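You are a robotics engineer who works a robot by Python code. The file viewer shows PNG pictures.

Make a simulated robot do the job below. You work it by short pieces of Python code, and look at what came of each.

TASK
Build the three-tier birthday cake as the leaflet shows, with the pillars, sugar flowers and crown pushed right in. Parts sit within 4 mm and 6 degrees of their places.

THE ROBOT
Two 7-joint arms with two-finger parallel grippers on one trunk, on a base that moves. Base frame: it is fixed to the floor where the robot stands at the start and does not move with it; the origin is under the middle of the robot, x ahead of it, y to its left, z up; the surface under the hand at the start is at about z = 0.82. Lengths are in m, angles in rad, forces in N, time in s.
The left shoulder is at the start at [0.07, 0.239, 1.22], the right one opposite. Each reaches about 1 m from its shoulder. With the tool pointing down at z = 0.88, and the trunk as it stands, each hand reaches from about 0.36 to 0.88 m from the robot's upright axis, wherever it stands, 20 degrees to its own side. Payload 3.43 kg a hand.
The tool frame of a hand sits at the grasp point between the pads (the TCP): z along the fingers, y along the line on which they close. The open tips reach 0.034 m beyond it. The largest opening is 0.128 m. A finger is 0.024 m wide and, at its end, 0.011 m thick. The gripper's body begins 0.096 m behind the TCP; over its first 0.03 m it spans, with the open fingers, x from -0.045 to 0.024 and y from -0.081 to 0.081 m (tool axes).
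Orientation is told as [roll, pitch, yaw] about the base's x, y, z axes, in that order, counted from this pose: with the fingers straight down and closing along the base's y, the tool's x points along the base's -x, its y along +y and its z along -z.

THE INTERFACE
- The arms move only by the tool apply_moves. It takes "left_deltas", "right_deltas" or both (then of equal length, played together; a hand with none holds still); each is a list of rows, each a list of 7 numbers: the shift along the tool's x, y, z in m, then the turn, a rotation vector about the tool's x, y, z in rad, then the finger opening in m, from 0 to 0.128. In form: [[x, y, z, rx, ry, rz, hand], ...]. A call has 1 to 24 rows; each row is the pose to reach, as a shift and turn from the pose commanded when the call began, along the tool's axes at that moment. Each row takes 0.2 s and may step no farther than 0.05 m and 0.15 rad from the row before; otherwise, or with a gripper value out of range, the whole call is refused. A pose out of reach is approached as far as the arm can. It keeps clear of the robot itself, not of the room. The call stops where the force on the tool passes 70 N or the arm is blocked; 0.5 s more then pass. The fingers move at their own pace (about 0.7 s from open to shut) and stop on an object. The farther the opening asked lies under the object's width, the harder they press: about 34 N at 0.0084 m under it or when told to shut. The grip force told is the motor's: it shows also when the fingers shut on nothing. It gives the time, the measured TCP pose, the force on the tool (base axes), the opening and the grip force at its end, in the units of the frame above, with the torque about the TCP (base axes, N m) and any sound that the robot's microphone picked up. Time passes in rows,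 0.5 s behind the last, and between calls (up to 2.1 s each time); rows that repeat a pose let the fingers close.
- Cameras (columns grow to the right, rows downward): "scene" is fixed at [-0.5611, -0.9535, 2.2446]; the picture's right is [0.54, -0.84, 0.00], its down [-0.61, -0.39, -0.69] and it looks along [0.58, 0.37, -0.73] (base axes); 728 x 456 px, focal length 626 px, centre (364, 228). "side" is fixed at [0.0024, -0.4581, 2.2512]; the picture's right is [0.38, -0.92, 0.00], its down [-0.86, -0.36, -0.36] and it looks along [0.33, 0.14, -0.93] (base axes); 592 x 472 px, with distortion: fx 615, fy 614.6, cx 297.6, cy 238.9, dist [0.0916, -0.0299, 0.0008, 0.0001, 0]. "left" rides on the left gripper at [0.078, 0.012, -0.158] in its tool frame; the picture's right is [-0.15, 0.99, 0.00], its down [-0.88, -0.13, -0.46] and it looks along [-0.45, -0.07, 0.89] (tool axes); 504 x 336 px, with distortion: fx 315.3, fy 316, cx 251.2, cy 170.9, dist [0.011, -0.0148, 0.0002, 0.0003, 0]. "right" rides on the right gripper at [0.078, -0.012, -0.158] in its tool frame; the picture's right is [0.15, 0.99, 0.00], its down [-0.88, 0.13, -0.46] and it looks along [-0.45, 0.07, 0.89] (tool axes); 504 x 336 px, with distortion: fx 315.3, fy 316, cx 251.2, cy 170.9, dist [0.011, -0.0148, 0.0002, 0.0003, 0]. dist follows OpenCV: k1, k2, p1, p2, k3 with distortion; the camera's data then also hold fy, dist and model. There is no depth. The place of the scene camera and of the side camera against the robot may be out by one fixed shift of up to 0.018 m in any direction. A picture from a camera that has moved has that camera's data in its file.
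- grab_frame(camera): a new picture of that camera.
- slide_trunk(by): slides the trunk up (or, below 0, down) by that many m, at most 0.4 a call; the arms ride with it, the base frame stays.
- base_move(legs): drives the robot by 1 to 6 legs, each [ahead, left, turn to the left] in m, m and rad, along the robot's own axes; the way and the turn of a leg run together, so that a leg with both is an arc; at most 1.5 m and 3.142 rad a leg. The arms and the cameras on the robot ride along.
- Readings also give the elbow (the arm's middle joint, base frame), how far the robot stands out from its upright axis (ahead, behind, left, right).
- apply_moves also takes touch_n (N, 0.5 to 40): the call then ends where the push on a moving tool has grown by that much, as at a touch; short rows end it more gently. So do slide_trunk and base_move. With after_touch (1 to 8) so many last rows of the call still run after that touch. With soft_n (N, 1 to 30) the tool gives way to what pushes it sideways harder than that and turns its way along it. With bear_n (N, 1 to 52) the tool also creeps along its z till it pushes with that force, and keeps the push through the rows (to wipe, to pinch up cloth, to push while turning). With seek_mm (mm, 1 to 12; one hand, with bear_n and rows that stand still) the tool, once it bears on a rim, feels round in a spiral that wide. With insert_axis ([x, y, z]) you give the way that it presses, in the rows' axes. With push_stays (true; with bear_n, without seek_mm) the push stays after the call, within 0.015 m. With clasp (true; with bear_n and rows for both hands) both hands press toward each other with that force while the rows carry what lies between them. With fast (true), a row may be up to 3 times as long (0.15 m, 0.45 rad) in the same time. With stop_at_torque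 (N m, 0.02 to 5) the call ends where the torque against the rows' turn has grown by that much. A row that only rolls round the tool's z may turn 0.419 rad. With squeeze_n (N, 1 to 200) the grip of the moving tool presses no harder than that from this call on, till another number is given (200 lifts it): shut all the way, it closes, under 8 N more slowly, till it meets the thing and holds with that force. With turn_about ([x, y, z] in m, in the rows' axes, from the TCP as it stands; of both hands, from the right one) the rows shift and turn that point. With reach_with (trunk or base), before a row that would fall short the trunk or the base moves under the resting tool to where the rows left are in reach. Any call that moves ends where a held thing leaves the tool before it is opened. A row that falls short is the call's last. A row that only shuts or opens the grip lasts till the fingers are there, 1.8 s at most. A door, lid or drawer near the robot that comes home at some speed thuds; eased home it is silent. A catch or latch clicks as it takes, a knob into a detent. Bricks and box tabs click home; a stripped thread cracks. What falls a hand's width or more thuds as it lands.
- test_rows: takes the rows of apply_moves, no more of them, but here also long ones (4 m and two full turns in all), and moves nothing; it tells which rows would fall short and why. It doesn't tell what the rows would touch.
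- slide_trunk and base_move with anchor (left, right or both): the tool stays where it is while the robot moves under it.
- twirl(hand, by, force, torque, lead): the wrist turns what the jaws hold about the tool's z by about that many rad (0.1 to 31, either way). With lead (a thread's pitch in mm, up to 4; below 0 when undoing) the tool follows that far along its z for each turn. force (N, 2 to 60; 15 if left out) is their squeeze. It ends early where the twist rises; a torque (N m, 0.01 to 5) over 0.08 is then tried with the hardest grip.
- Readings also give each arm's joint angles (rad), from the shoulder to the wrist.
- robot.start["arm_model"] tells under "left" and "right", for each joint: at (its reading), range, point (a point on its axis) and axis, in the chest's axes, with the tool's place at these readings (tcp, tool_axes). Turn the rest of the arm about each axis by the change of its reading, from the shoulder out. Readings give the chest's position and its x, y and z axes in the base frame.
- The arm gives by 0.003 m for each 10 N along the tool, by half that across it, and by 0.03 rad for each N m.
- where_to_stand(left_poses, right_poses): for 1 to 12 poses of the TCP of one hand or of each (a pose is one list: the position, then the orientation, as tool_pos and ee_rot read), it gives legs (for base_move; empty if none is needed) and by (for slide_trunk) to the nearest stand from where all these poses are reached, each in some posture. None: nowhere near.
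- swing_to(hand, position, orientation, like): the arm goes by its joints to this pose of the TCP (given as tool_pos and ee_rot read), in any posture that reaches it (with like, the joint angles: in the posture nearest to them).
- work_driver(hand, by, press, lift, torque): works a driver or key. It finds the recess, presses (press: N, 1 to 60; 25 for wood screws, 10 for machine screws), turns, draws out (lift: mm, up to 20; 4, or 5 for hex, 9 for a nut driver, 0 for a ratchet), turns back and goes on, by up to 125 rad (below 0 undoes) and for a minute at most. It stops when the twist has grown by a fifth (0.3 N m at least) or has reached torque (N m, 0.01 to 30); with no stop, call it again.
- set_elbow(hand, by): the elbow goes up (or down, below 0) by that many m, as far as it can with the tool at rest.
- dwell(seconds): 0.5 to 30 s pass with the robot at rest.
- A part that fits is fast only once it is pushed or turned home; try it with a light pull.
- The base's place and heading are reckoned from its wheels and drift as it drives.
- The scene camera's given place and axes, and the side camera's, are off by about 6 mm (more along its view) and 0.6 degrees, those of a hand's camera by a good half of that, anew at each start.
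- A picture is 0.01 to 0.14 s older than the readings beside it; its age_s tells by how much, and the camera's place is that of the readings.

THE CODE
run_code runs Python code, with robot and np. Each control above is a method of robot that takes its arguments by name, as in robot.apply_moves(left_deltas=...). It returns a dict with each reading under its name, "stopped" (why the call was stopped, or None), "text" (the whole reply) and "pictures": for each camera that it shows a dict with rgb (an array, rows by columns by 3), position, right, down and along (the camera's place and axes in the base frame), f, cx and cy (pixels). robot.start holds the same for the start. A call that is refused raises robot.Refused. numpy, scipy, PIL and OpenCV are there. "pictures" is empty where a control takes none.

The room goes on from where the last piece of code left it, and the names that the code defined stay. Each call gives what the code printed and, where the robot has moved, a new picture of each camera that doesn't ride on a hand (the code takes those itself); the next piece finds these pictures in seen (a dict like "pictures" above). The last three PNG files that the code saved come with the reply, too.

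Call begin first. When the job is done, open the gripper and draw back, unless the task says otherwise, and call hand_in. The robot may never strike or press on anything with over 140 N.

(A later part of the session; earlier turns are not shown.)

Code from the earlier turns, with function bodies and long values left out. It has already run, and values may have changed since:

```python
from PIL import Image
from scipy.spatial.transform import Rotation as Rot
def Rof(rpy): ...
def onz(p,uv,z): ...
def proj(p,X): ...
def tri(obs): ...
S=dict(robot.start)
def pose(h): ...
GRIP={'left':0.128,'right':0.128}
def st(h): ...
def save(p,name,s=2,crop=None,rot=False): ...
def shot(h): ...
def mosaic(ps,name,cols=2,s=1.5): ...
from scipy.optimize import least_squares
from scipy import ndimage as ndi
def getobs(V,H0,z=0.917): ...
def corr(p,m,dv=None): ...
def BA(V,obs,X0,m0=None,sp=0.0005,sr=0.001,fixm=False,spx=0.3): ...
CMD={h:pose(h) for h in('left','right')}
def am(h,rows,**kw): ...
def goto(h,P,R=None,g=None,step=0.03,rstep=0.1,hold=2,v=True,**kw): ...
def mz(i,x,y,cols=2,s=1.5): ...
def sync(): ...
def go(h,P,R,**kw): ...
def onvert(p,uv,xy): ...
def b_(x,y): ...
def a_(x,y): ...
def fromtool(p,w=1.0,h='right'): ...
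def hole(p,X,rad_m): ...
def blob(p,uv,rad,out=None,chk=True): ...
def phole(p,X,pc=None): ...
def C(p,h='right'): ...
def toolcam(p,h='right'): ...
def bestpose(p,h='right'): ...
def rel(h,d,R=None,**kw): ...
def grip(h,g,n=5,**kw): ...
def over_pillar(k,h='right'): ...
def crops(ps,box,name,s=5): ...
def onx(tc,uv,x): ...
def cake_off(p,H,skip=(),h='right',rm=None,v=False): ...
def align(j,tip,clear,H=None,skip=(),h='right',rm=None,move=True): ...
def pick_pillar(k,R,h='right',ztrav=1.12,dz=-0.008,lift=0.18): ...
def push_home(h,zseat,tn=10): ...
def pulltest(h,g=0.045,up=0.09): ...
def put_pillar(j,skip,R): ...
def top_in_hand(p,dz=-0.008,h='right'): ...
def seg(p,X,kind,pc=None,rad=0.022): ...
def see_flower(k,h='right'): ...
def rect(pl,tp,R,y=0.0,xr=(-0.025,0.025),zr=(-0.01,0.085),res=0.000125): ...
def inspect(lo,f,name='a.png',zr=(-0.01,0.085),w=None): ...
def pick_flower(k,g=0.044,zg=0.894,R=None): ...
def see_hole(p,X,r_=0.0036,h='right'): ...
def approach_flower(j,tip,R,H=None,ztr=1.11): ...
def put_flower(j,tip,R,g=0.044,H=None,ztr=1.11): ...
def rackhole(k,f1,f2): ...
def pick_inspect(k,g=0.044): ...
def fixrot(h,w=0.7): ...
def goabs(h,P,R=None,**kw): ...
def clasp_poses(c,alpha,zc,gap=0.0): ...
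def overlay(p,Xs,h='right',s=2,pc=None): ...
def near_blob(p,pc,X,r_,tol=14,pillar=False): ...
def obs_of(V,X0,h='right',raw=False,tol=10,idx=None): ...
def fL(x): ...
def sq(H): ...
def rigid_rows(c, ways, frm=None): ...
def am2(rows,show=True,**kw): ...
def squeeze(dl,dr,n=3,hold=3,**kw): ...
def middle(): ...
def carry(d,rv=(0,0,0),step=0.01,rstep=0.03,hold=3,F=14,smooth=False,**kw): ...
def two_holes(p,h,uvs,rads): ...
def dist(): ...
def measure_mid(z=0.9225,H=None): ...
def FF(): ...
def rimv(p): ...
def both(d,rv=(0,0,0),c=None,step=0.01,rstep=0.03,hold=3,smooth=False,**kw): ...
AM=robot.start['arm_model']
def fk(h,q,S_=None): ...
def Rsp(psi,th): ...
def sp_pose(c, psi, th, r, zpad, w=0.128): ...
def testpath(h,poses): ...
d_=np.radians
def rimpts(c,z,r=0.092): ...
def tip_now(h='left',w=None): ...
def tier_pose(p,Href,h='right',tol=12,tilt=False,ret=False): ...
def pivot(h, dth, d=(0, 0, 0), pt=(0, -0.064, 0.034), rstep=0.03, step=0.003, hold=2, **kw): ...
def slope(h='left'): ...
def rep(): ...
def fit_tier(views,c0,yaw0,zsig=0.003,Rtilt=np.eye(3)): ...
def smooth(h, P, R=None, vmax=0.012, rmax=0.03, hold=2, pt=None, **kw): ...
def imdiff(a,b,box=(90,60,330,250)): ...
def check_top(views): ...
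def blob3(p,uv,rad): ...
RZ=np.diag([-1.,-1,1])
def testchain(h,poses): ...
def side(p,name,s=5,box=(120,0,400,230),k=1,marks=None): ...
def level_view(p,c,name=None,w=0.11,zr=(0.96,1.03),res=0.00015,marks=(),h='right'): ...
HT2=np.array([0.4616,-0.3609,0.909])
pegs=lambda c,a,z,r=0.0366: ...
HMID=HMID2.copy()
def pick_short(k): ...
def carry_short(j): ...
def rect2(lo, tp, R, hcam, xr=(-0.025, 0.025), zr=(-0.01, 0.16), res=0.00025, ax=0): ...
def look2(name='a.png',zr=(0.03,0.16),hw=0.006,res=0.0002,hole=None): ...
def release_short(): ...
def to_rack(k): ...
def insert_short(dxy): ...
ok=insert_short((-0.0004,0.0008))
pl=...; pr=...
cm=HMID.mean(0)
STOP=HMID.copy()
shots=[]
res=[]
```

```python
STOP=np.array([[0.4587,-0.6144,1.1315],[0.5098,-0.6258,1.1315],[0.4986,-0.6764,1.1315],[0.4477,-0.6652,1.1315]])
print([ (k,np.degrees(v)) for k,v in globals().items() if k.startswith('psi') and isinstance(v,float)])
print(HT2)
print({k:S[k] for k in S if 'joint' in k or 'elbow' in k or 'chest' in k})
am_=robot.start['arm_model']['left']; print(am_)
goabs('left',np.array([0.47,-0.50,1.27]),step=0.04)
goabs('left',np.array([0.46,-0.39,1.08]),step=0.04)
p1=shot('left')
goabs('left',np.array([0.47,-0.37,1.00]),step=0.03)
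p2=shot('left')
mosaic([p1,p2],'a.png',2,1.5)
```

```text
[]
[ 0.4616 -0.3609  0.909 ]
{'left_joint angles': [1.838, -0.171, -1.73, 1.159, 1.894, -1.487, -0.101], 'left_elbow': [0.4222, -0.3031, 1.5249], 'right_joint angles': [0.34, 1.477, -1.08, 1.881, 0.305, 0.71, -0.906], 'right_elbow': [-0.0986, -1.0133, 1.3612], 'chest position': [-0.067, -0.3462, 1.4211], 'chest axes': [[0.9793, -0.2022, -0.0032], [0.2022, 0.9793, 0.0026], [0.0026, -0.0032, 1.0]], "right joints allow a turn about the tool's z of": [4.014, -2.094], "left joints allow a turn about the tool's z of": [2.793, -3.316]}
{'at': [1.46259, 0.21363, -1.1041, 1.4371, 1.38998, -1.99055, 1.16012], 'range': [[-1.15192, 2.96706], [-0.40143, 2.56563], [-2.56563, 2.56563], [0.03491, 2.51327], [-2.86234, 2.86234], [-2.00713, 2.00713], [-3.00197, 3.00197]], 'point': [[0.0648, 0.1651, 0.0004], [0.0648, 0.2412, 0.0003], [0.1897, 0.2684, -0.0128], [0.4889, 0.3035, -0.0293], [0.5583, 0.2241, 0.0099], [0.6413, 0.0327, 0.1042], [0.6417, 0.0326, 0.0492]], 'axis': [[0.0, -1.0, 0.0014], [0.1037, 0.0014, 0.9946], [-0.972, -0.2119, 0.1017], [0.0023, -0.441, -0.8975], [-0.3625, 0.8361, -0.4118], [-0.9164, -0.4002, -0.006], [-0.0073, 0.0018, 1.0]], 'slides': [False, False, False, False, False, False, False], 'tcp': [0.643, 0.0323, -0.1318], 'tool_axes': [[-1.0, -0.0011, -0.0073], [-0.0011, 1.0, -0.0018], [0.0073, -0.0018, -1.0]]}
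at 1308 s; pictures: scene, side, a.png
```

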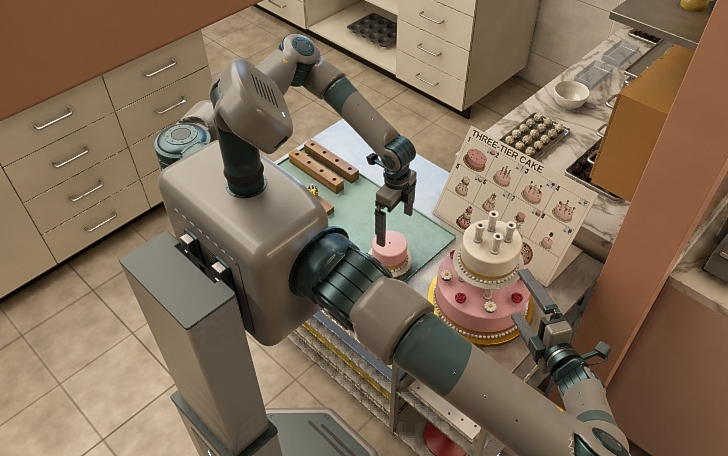

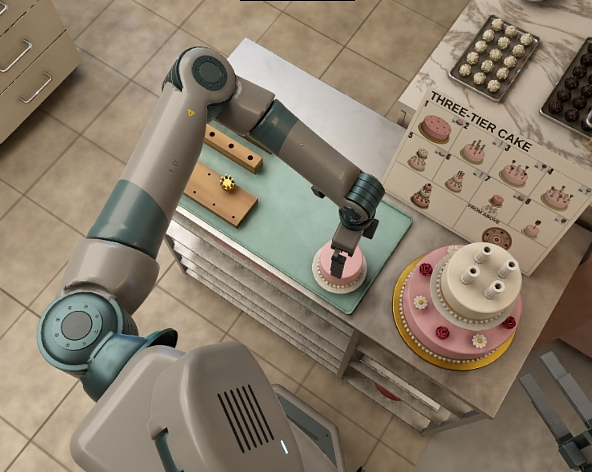

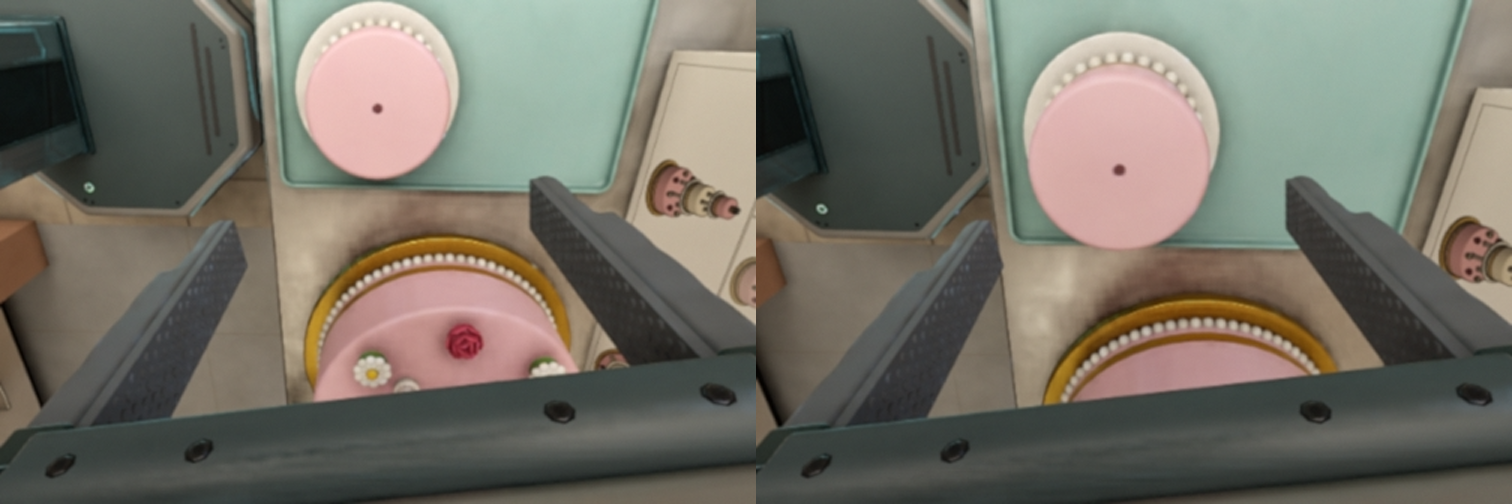

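```python
for p in (p1,p2):
    print(see_hole(p,HT2,0.0034,'left'))
# plate outline fit
def plate_fit(p,c,z,r0,h='left',rng=None,sign=-1):
    pc=C(p,h); g=p['rgb'].astype(float); f=g[...,0]-0.0*g[...,1]
    P=[]
    for a in np.radians(np.arange(*rng)):
        rr=np.arange(r0-0.005,r0+0.005,0.0001); X=np.c_[c[0]+rr*np.cos(a),c[1]+rr*np.sin(a),np.full(len(rr),z)]
        uv=proj(pc,X); v=ndi.map_coordinates(f,[uv[:,1],uv[:,0]],order=3); d=np.gradient(ndi.gaussian_filter1d(v,4)); P.append(X[np.argmax(sign*d)])
    P=np.array(P); s=least_squares(lambda x:np.hypot(P[:,0]-x[0],P[:,1]-x[1])-x[2],[c[0],c[1],r0],loss='soft_l1',f_scale=0.0003)
    return s.x,np.std(s.fun)
for p in (p1,p2): print(plate_fit(p,HT2,0.841,0.067,rng=(-10,170,4)))
psiT=d_(-116.2); psiD=d_(-102.4); cT=HT2[:2].copy(); cD=STOP.mean(0)[:2]
ch=[(np.array([0.50,-0.28,1.10]),Rsp(psiT,d_(90))),(np.array([0.51,-0.27,1.04]),Rsp(psiT,d_(50))),sp_pose(cT,psiT,d_(20),0.085,0.88),sp_pose(cT,psiT,d_(20),0.075,0.8345),sp_pose(cT,psiT,d_(10),0.063,0.8365),sp_pose(cT,psiT,d_(10),-0.022,0.8365),sp_pose(cT,psiT,0,-0.022,0.865),sp_pose(cT,psiT,0,-0.022,1.17,0.083),sp_pose(cD,psiD,0,-0.022,1.17,0.083),sp_pose(cD,psiD,0,-0.022,1.12,0.083),sp_pose(cD,psiD,0,0.1,1.12,0.11)]
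print(testchain('left',ch))
print(fk('left',S['left_joint angles'])[2])
```

```text
(array([ 0.4624, -0.3612,  0.909 ]), np.float64(0.006505508696207796))
(array([ 0.4625, -0.3611,  0.909 ]), np.float64(0.006226390754834549))
(array([ 0.4625, -0.3603,  0.0656]), np.float64(0.0013395040409274607))
(array([ 0.4623, -0.3606,  0.0655]), np.float64(8.562090823405423e-05))
left hand would fall short: row 3, 4, 5, 6, 7, 8 (row 3: joint 7 at its end (1 is at the shoulder); short by 0.039 m and 0.262 rad; another posture of the arm reaches the last pose; with reach_with the robot looks for a place from which the rows are in reach)
[[ 0.0296 -0.1971  1.4189]
 [ 0.045  -0.1226  1.4189]
 [ 0.1712 -0.0983  1.4167]
 [ 0.4708 -0.0698  1.3963]
 [ 0.4913 -0.1666  1.3428]
 [ 0.4664 -0.3691  1.239 ]
 [ 0.4666 -0.3693  1.184 ]]
at 1308 s; pictures: scene, side
```

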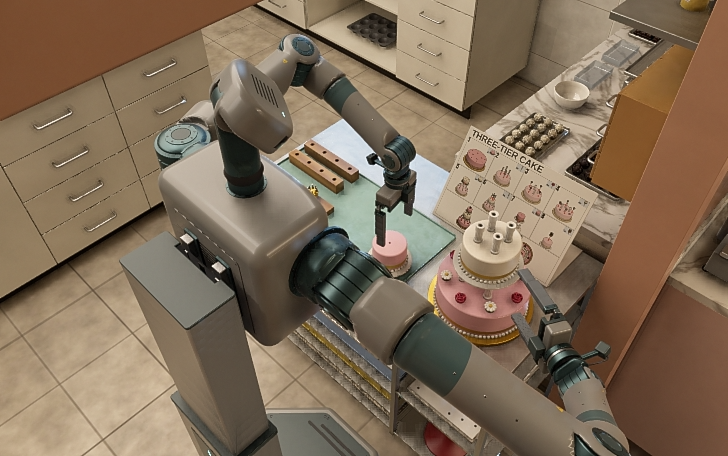

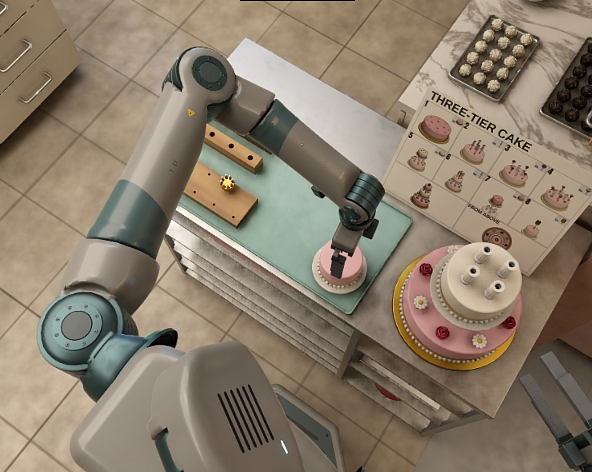

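```python
cT=np.array([0.4624,-0.3609])
def spf(c,psi,th,r,zpad,w=0.128):
    P,R=sp_pose(c,psi,th,r,zpad,w); return P,R@RZ
ch=[(np.array([0.50,-0.28,1.10]),Rsp(psiT,d_(90))@RZ),(np.array([0.51,-0.27,1.04]),Rsp(psiT,d_(50))@RZ),spf(cT,psiT,d_(20),0.085,0.88),spf(cT,psiT,d_(20),0.075,0.8345),spf(cT,psiT,d_(10),0.063,0.8365),spf(cT,psiT,d_(10),-0.022,0.8365),spf(cT,psiT,0,-0.022,0.865),spf(cT,psiT,0,-0.022,1.17,0.083),spf(cD,psiD,0,-0.022,1.17,0.083),spf(cD,psiD,0,-0.022,1.12,0.083),spf(cD,psiD,0,0.1,1.12,0.11)]
print(testchain('left',ch))
def ik(h,P,R,q0):
    lo,hi=np.array(AM[h]['range']).T
    def f(q):
        p,Rr,_=fk(h,q); return np.r_[(p-P)*10,Rot.from_matrix(R.T@Rr).as_rotvec()*3,(q-q0)*0.01]
    s=least_squares(f,np.clip(q0,lo+1e-3,hi-1e-3),bounds=(lo,hi)); return s.x,np.linalg.norm(s.fun[:6])
q=np.array(S['left_joint angles'])
for P,R in ch:
    q,e=ik('left',P,R,q); pts=fk('left',q)[2]; print(np.round(q,2),round(e,3),'elbow',pts[3],'wrist',pts[5])
```

```text
every row is in reach
[ 1.72  0.63 -2.02  1.95  1.55 -1.2   1.04] 0.0 elbow [0.4446 0.0299 1.4594] wrist [ 0.5   -0.28   1.336]
[ 1.28  0.88 -1.69  1.66  2.06 -0.97  0.24] 0.0 elbow [0.3866 0.1229 1.3312] wrist [ 0.577  -0.1339  1.2208]
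[ 0.85  0.73 -1.37  1.15  2.53 -1.24 -0.4 ] 0.0 elbow [0.3529 0.0804 1.1984] wrist [ 0.6023 -0.0766  1.0325]
[ 0.8   0.65 -1.38  1.01  2.52 -1.26 -0.49] 0.0 elbow [0.3514 0.0519 1.1734] wrist [ 0.5979 -0.0856  0.987 ]
[ 0.76  0.55 -1.31  0.79  2.63 -1.47 -0.6 ] 0.0 elbow [0.3482 0.0177 1.1486] wrist [ 0.6027 -0.0758  0.9464]
[ 0.72  0.54 -1.33  1.01  2.61 -1.25 -0.53] 0.0 elbow [0.3393 0.0129 1.1366] wrist [ 0.5652 -0.152   0.9464]
[ 0.7   0.5  -1.26  0.89  2.71 -1.43 -0.58] 0.0 elbow [0.3346 0.0002 1.1261] wrist [ 0.5719 -0.1384  0.929 ]
[ 0.96  0.85 -1.21  1.67  2.79 -1.06 -0.09] 0.0 elbow [0.3577 0.1202 1.2519] wrist [ 0.5719 -0.1384  1.2115]
[ 1.07  0.35 -1.37  1.54  2.67 -0.45 -0.  ] 0.0 elbow [ 0.427  -0.0821  1.2263] wrist [ 0.532  -0.4032  1.2115]
[ 0.98  0.32 -1.34  1.45  2.67 -0.51 -0.09] 0.0 elbow [ 0.4094 -0.0897  1.1935] wrist [ 0.532  -0.4032  1.1615]
[ 0.96  0.56 -1.28  1.57  2.71 -0.64 -0.1 ] 0.0 elbow [0.396  0.0106 1.2099] wrist [ 0.5582 -0.2841  1.175 ]
at 1308 s; pictures: scene, side
```

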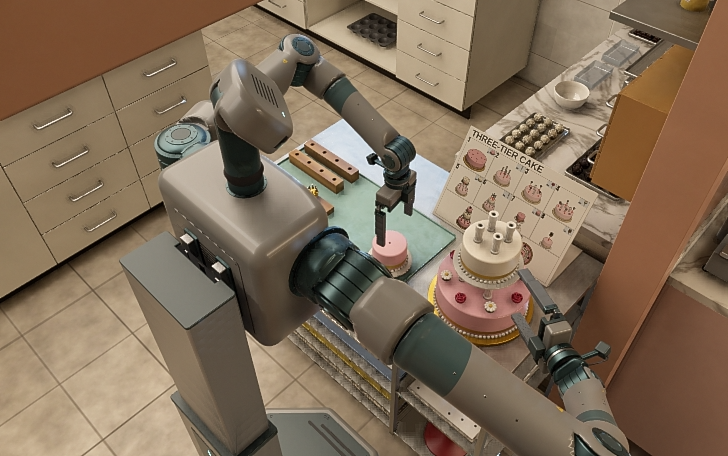

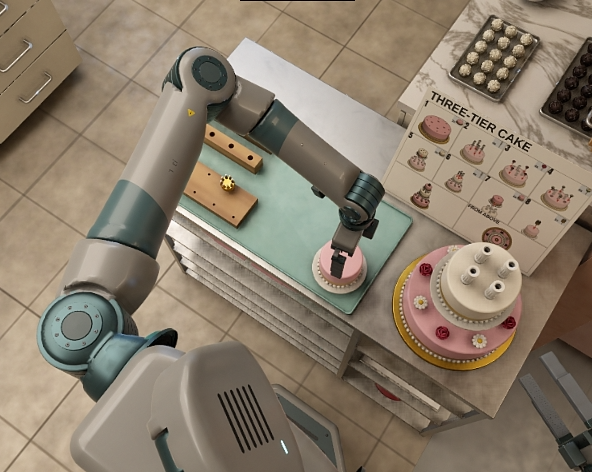

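```python
goabs('left',np.array([0.48,-0.33,1.08]),step=0.03)
goabs('left',*ch[0],step=0.03)
goabs('left',*ch[1],step=0.03)
print(S['left_joint angles'])
P,R=spf(cT,psiT,d_(20),0.085,0.90); goabs('left',P,R,step=0.02)
print(S['left_joint angles'], fk('left',S['left_joint angles'])[2][3:])
p=shot('left'); pr=shot('right')
Image.fromarray(overlay(p,list(pegs(cT,d_(18.8),0.8245))+[np.r_[cT,0.909]],'left',2)).save('a.png'); save(pr,'b.png',2)
```

```text
[1.314, 0.876, -1.749, 1.67, 2.08, -0.927, 0.227]
[0.859, 0.756, -1.377, 1.203, 2.536, -1.213, -0.384] [[ 0.3513  0.0909  1.2161]
 [ 0.4407  0.0562  1.1573]
 [ 0.5988 -0.0746  1.0557]
 [ 0.5762 -0.1212  1.0371]]
at 1318 s; pictures: scene, side, a.png, b.png
```

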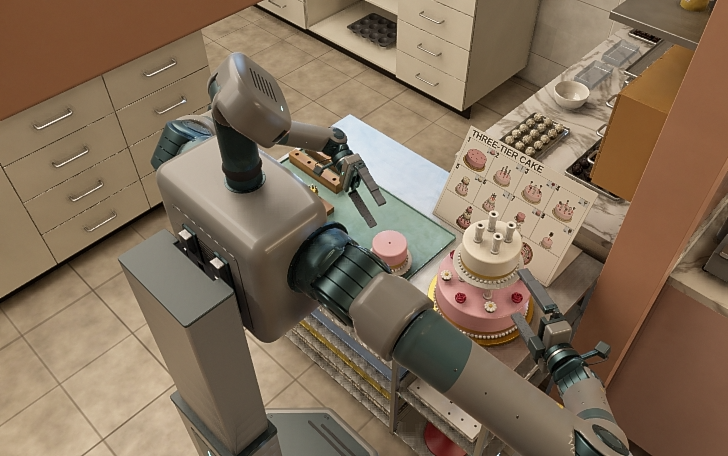

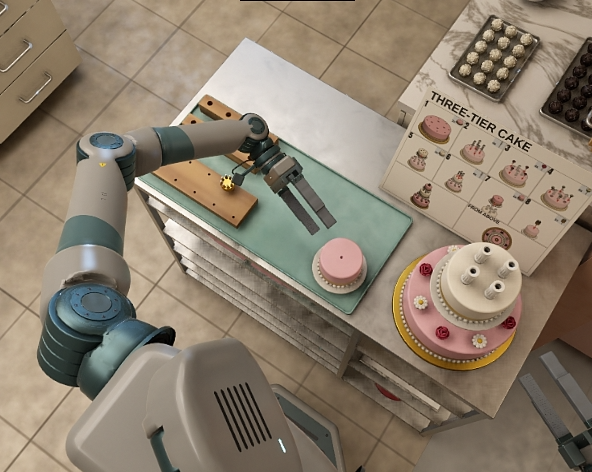

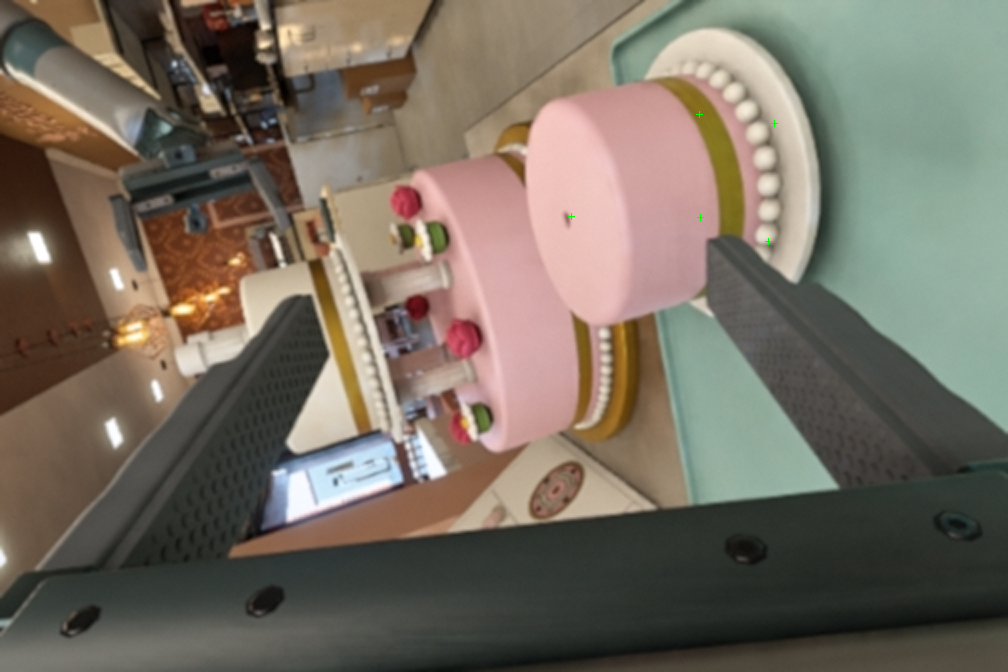

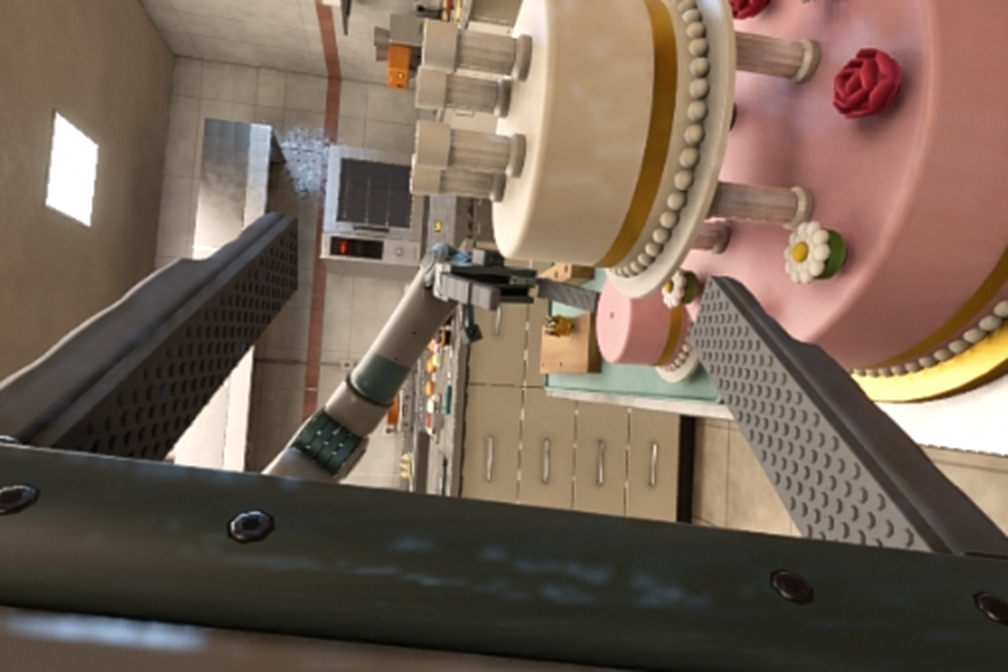

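```python
def tipf(h='left',w=None):
    p,R=pose(h); w=S[h+'_width'] if w is None else w; return p+R@[0,w/2,0.034]
def tiprel(c,psi,t=None):
    t=tipf() if t is None else t; u=np.array([np.cos(psi),np.sin(psi)]); v=np.array([-u[1],u[0]])
    return 'r %.4f lat %.4f z %.4f slope %.1f head %.1f roll %.1f'%(-(t[:2]-c)@u,(t[:2]-c)@v,t[2],slope(),np.degrees(np.arctan2(pose('left')[1][1,2],pose('left')[1][0,2])),np.degrees(np.arcsin(pose('left')[1][2,0])))
def pivotf(h,dth,d=(0,0,0),pt=(0,0.064,0.034),rstep=0.03,step=0.003,hold=2,**kw):
    p0,R=CMD[h]; c=p0+R@np.array(pt); d=np.array(d,float); n=int(max(1,np.ceil(abs(dth)/rstep),np.ceil(np.linalg.norm(d)/step))); rows=[]
    for i in list(range(1,n+1))+[n]*hold:
        rv=R[:,0]*dth*i/n; Q=Rot.from_rotvec(rv).as_matrix(); p=c+d*i/n+Q@(p0-c); rows.append(list(R.T@(p-p0))+list(R.T@rv)+[GRIP[h]])
    return am(h,rows,**kw)
R=pose('left')[1]; print('check flatter:',(Rot.from_rotvec(R[:,0]*0.1).as_matrix()@R)[2,2],R[2,2])
P,R=spf(cT,psiT,d_(20),0.076,0.845); goabs('left',P,R,step=0.012)
print(tiprel(cT,psiT))
r=rel('left',[0,0,-0.014],step=0.001,touch_n=2.5,hold=2); print(st('left')[:150]); print(tiprel(cT,psiT))
p=shot('left')
ring=lambda c,r,z,n=24: [np.r_[c[0]+r*np.cos(a),c[1]+r*np.sin(a),z] for a in np.arange(n)*2*np.pi/n]
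Image.fromarray(overlay(p,ring(cT,0.066,0.836)+[np.r_[cT,0.911]],'left',2)).rotate(-90,expand=True).save('a.png')
```

```text
check flatter: -0.24332867248225123 -0.3389458040631446
r 0.0759 lat -0.0009 z 0.8452 slope 19.8 head -116.4 roll 0.0
  >> stopped in row 14 (left hand): the force on the tool changed by as much as was asked; the commanded pose now lies on the row's line, as far along as the tool got
left p=[ 0.5005 -0.2832  0.9072] rpy=[-1.223  0.    -0.461] F=[1.0, 0.8, 1.1] T=[0.02, -0.02, -0.04] w=0.1278 gf=0.0 t=1323.8 stop=stopped in row 14 (
r 0.0764 lat -0.0002 z 0.8355 slope 19.9 head -116.4 roll 0.0
at 1324 s; pictures: scene, side, a.png
```

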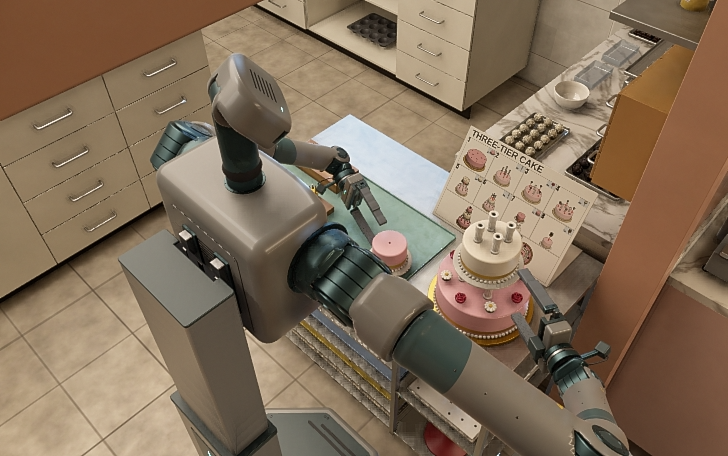

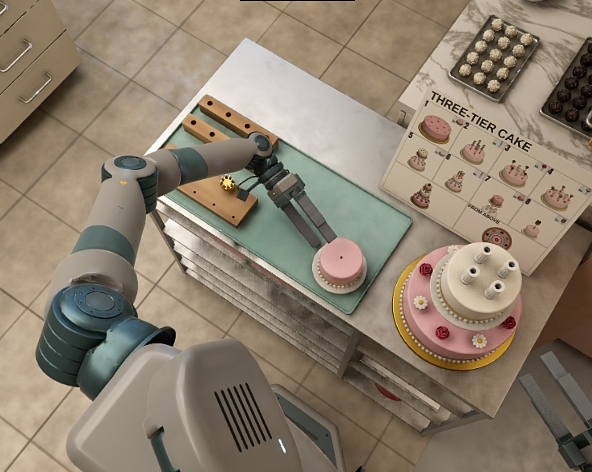

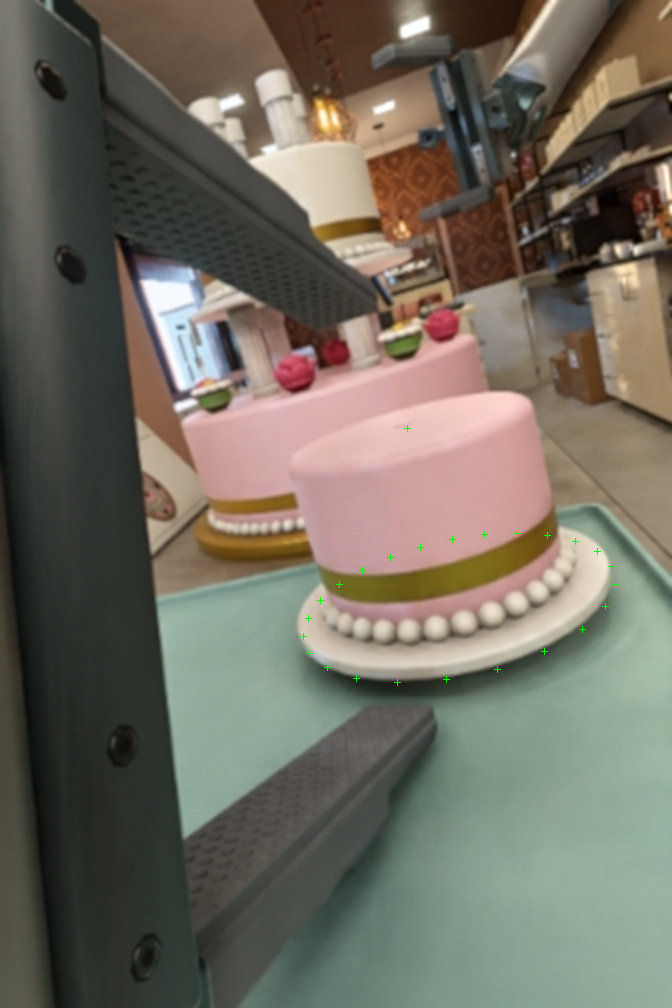

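```python
uT=np.array([np.cos(psiT),np.sin(psiT),0]); vT=np.array([-uT[1],uT[0],0])
def lookT(name='a.png',c=None,z=0.8375,extra=()):
    p=shot('left'); c=cT if c is None else c
    Image.fromarray(overlay(p,ring(c,0.066,z)+[np.r_[c,z+0.075]]+list(extra),'left',2)).rotate(-90,expand=True).save(name); return p
p0T=shot('left')
r=rel('left',uT*0.015+[0,0,0.0002],step=0.0015,touch_n=2.5,hold=2); print(st('left')[:150]); print(tiprel(cT,psiT))
p=lookT()
```

```text
>> stopped in row 4 (left hand): the force on the tool changed by as much as was asked; the commanded pose now lies on the row's line, as far along as the tool got
left p=[ 0.498  -0.2847  0.9052] rpy=[-1.223  0.    -0.463] F=[0.2, 0.3, 0.8] T=[0.02, 0.03, -0.01] w=0.1278 gf=0.1 t=1325.1 stop=stopped in row 4 (le
r 0.0739 lat -0.0018 z 0.8335 slope 19.9 head -116.5 roll -0.0
at 1325 s; pictures: scene, side, a.png
```

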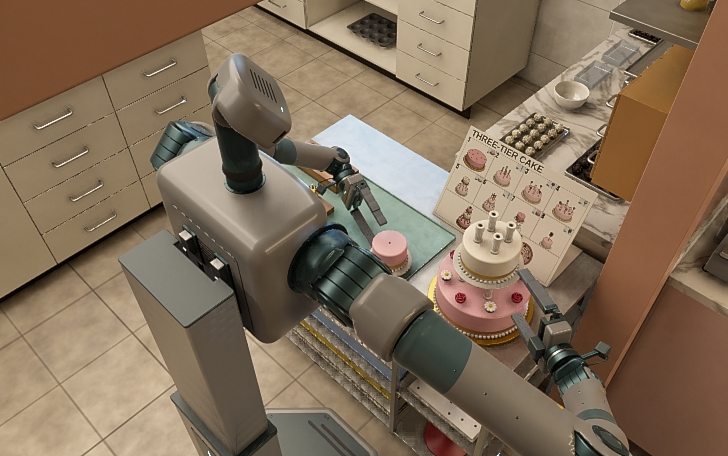

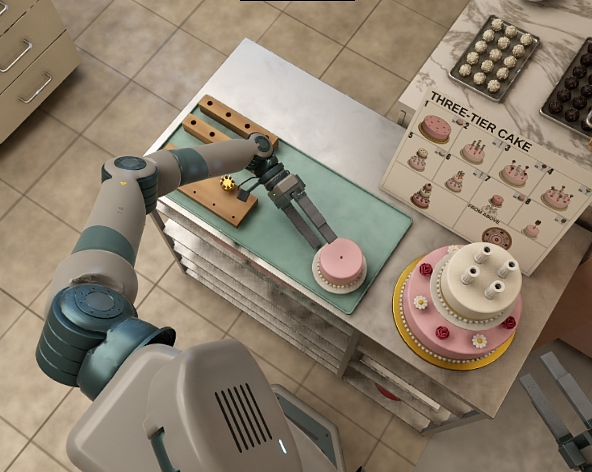

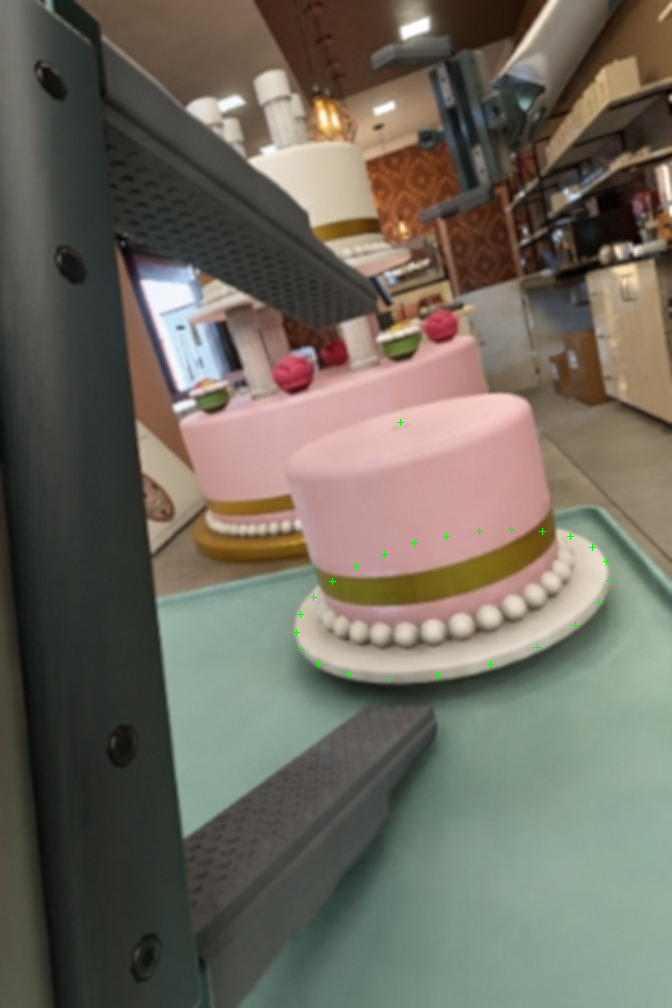

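```python
rel('left',[0,0,0.0007],step=0.001,hold=2); print(st('left')[:150])
r=rel('left',uT*0.012,step=0.0015,touch_n=2.5,hold=2); print(st('left')[:150]); print(tiprel(cT,psiT))
p=lookT(z=0.8365)
```

```text
left p=[ 0.4981 -0.2848  0.9052] rpy=[-1.222  0.001 -0.462] F=[0.6, 0.4, 0.6] T=[0.03, 0.03, 0.02] w=0.1279 gf=0.0 t=1325.8 stop=None
  >> stopped in row 9 (left hand): the force on the tool changed by as much as was asked; the commanded pose now lies on the row's line, as far along as the tool got
left p=[ 0.4951 -0.2925  0.907 ] rpy=[-1.222  0.001 -0.462] F=[0.2, 0.3, 0.5] T=[-0.02, -0.01, 0.02] w=0.1279 gf=0.0 t=1328.0 stop=stopped in row 9 (l
r 0.0657 lat -0.0010 z 0.8353 slope 20.0 head -116.5 roll 0.1
at 1328 s; pictures: scene, side, a.png
```

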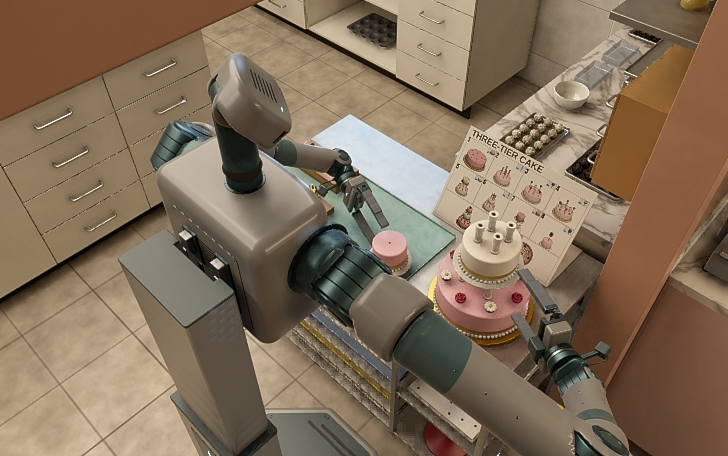

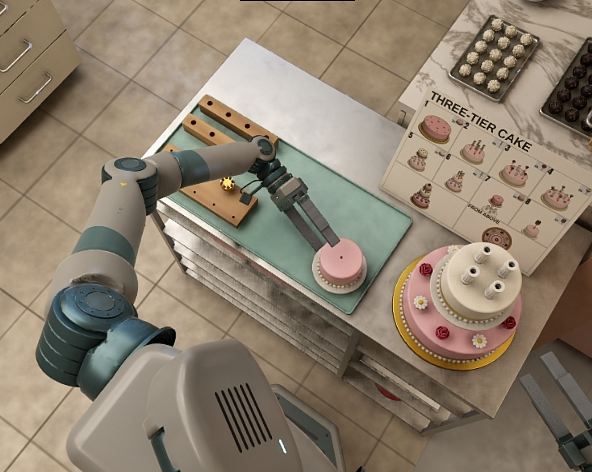

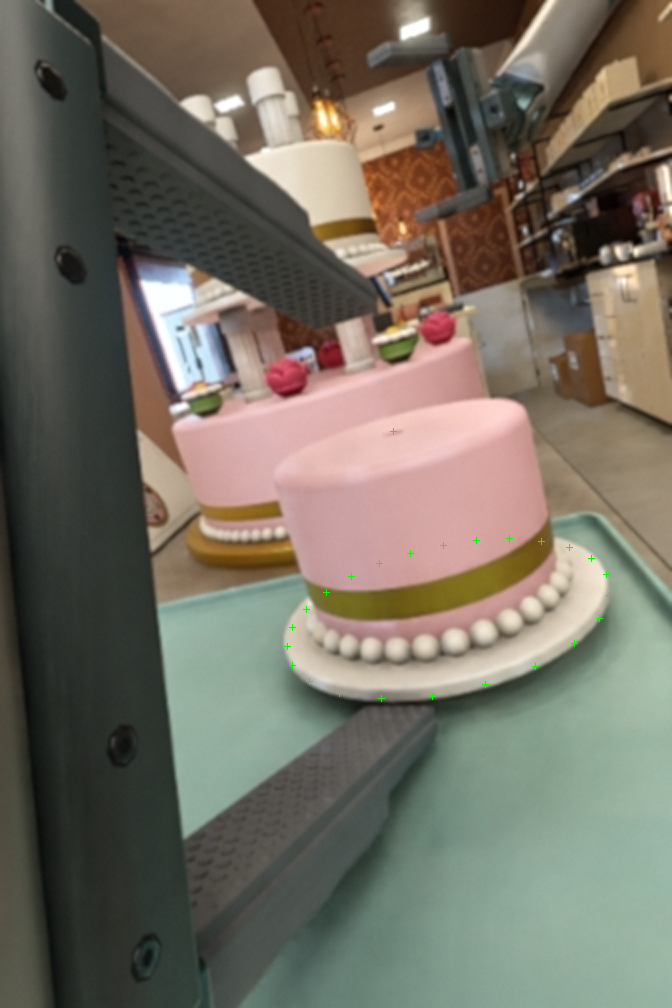

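```python
r=rel('left',uT*0.005+[0,0,0.0002],step=0.001,touch_n=4,hold=2); print(st('left')[:150]); print(tiprel(cT,psiT))
p=lookT('b.png',z=0.8365)
r=pivotf('left',d_(8),d=(0,0,0.001),touch_n=4); print(st('left')[:150]); print(tiprel(cT,psiT))
p=lookT(z=0.8365)
print(fk('left',S['left_joint angles'])[2][3:])
```

```text
left p=[ 0.4919 -0.2969  0.9074] rpy=[-1.221 -0.002 -0.46 ] F=[0.7, 1.7, -0.2] T=[0.09, -0.09, -0.01] w=0.1279 gf=0.1 t=1330.7 stop=None
r 0.0604 lat -0.0017 z 0.8357 slope 20.0 head -116.3 roll -0.1
left p=[ 0.4949 -0.2888  0.9051] rpy=[-1.36  -0.003 -0.464] F=[-0.2, 1.0, -0.2] T=[0.05, 0.0, 0.01] w=0.1279 gf=0.0 t=1332.2 stop=None
r 0.0592 lat -0.0026 z 0.8355 slope 12.1 head -116.5 roll -0.2
[[ 0.3367  0.0216  1.1477]
 [ 0.424   0.0082  1.0781]
 [ 0.5962 -0.0824  0.9575]
 [ 0.5722 -0.1306  0.9461]]
at 1332 s; pictures: scene, side, b.png, a.png
```

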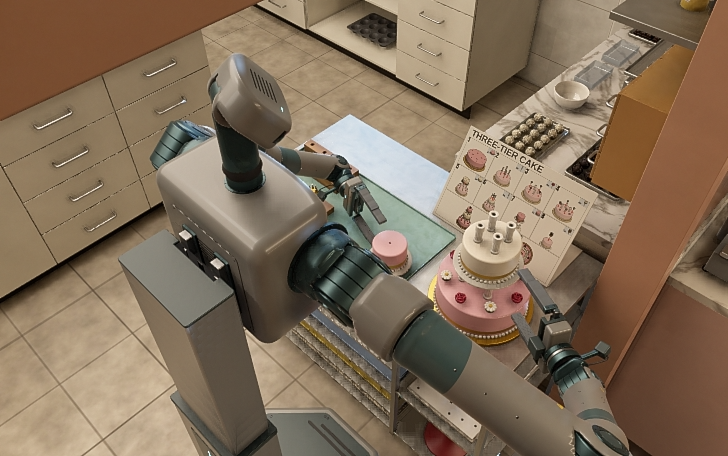

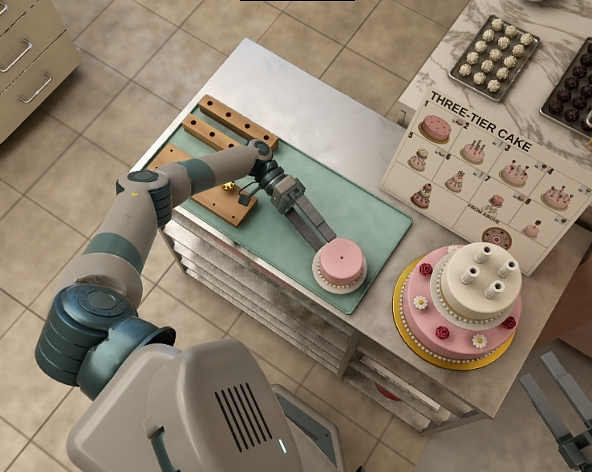

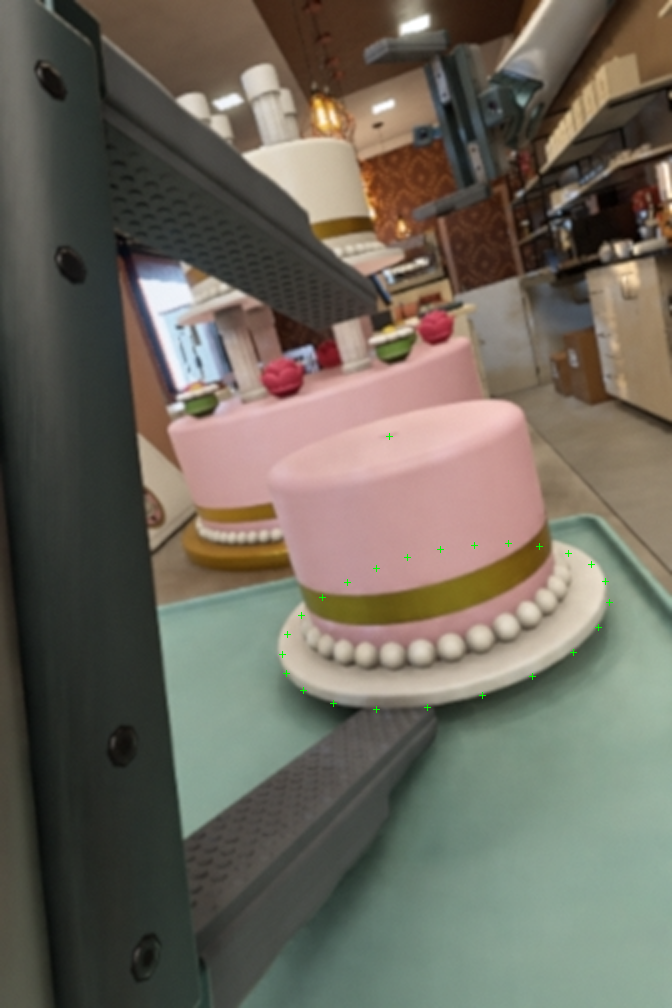

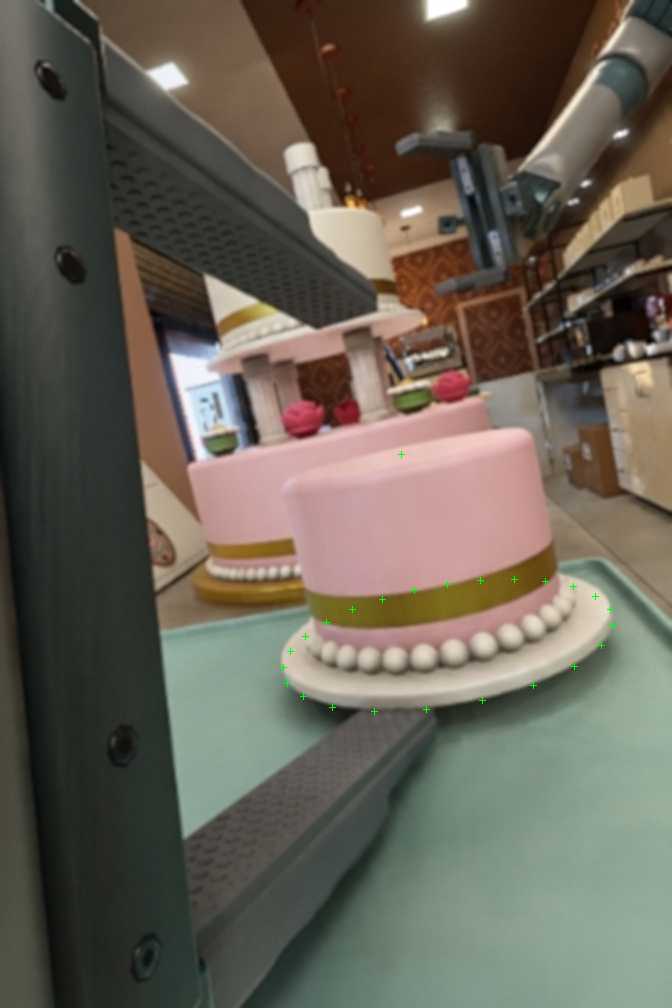

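```python
def sil(p,c,R_,r_,zs,pc):
    # silhouettes of the pink side: returns axis points' bearing residuals
    out=[]
    g=p['rgb'].astype(float)
    for z in zs:
        A=c+R_@[0,0,z]; n=A-pc['position']; ax=R_[:,2]; n-=ax*(n@ax); D=np.linalg.norm(n); n/=D; t=np.cross(ax,n); e=[]
        for sg in(-1,1):
            ss=np.arange(r_-0.004,r_+0.004,0.0001); X=A+np.outer(ss*sg,t); uv=proj(pc,X)
            v=np.stack([ndi.map_coordinates(g[...,k],[uv[:,1],uv[:,0]],order=3) for k in range(3)],1)
            d=np.linalg.norm(np.gradient(ndi.gaussian_filter1d(v,4,axis=0),axis=0),axis=1); e.append(sg*ss[np.argmax(d)])
        out.append([np.mean(e),(e[1]-e[0])/2,D])
    return np.array(out)
pc=C(p,'left'); print(np.round(sil(p,np.r_[cT,0.8365],np.eye(3),0.051,[0.02,0.03,0.035,0.04],pc)*1000,1))
tp,Rb=bestpose(p,'left'); print(tiprel(cT,psiT,tp+Rb@[0,0.064,0.034]))
r=pivotf('left',d_(2),d=vT*0.0015+[0,0,0.0015],touch_n=4); print(st('left')[:150]); print(tiprel(cT,psiT))
r=rel('left',uT*0.025,step=0.002,touch_n=4,hold=2); print(st('left')[:150]); print(tiprel(cT,psiT))
p=lookT(z=0.8365)
```

```text
[[ -0.3  50.9 253. ]
 [  0.   50.7 253. ]
 [  1.3  52.5 253. ]
 [  0.2  51.6 253. ]]
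r 0.0590 lat -0.0019 z 0.8362 slope 12.1 head -116.5 roll -0.2
left p=[ 0.4979 -0.2868  0.9054] rpy=[-1.396 -0.005 -0.464] F=[1.1, 1.1, -1.5] T=[0.0, -0.06, -0.02] w=0.1279 gf=0.1 t=1333.2 stop=None
r 0.0598 lat -0.0007 z 0.8365 slope 10.0 head -116.5 roll -0.3
left p=[ 0.4856 -0.3104  0.9053] rpy=[-1.396 -0.005 -0.464] F=[0.6, 0.7, -1.0] T=[0.01, -0.06, 0.02] w=0.1279 gf=0.0 t=1336.4 stop=None
r 0.0332 lat -0.0013 z 0.8364 slope 10.0 head -116.5 roll -0.3
at 1336 s; pictures: scene, side, a.png
```

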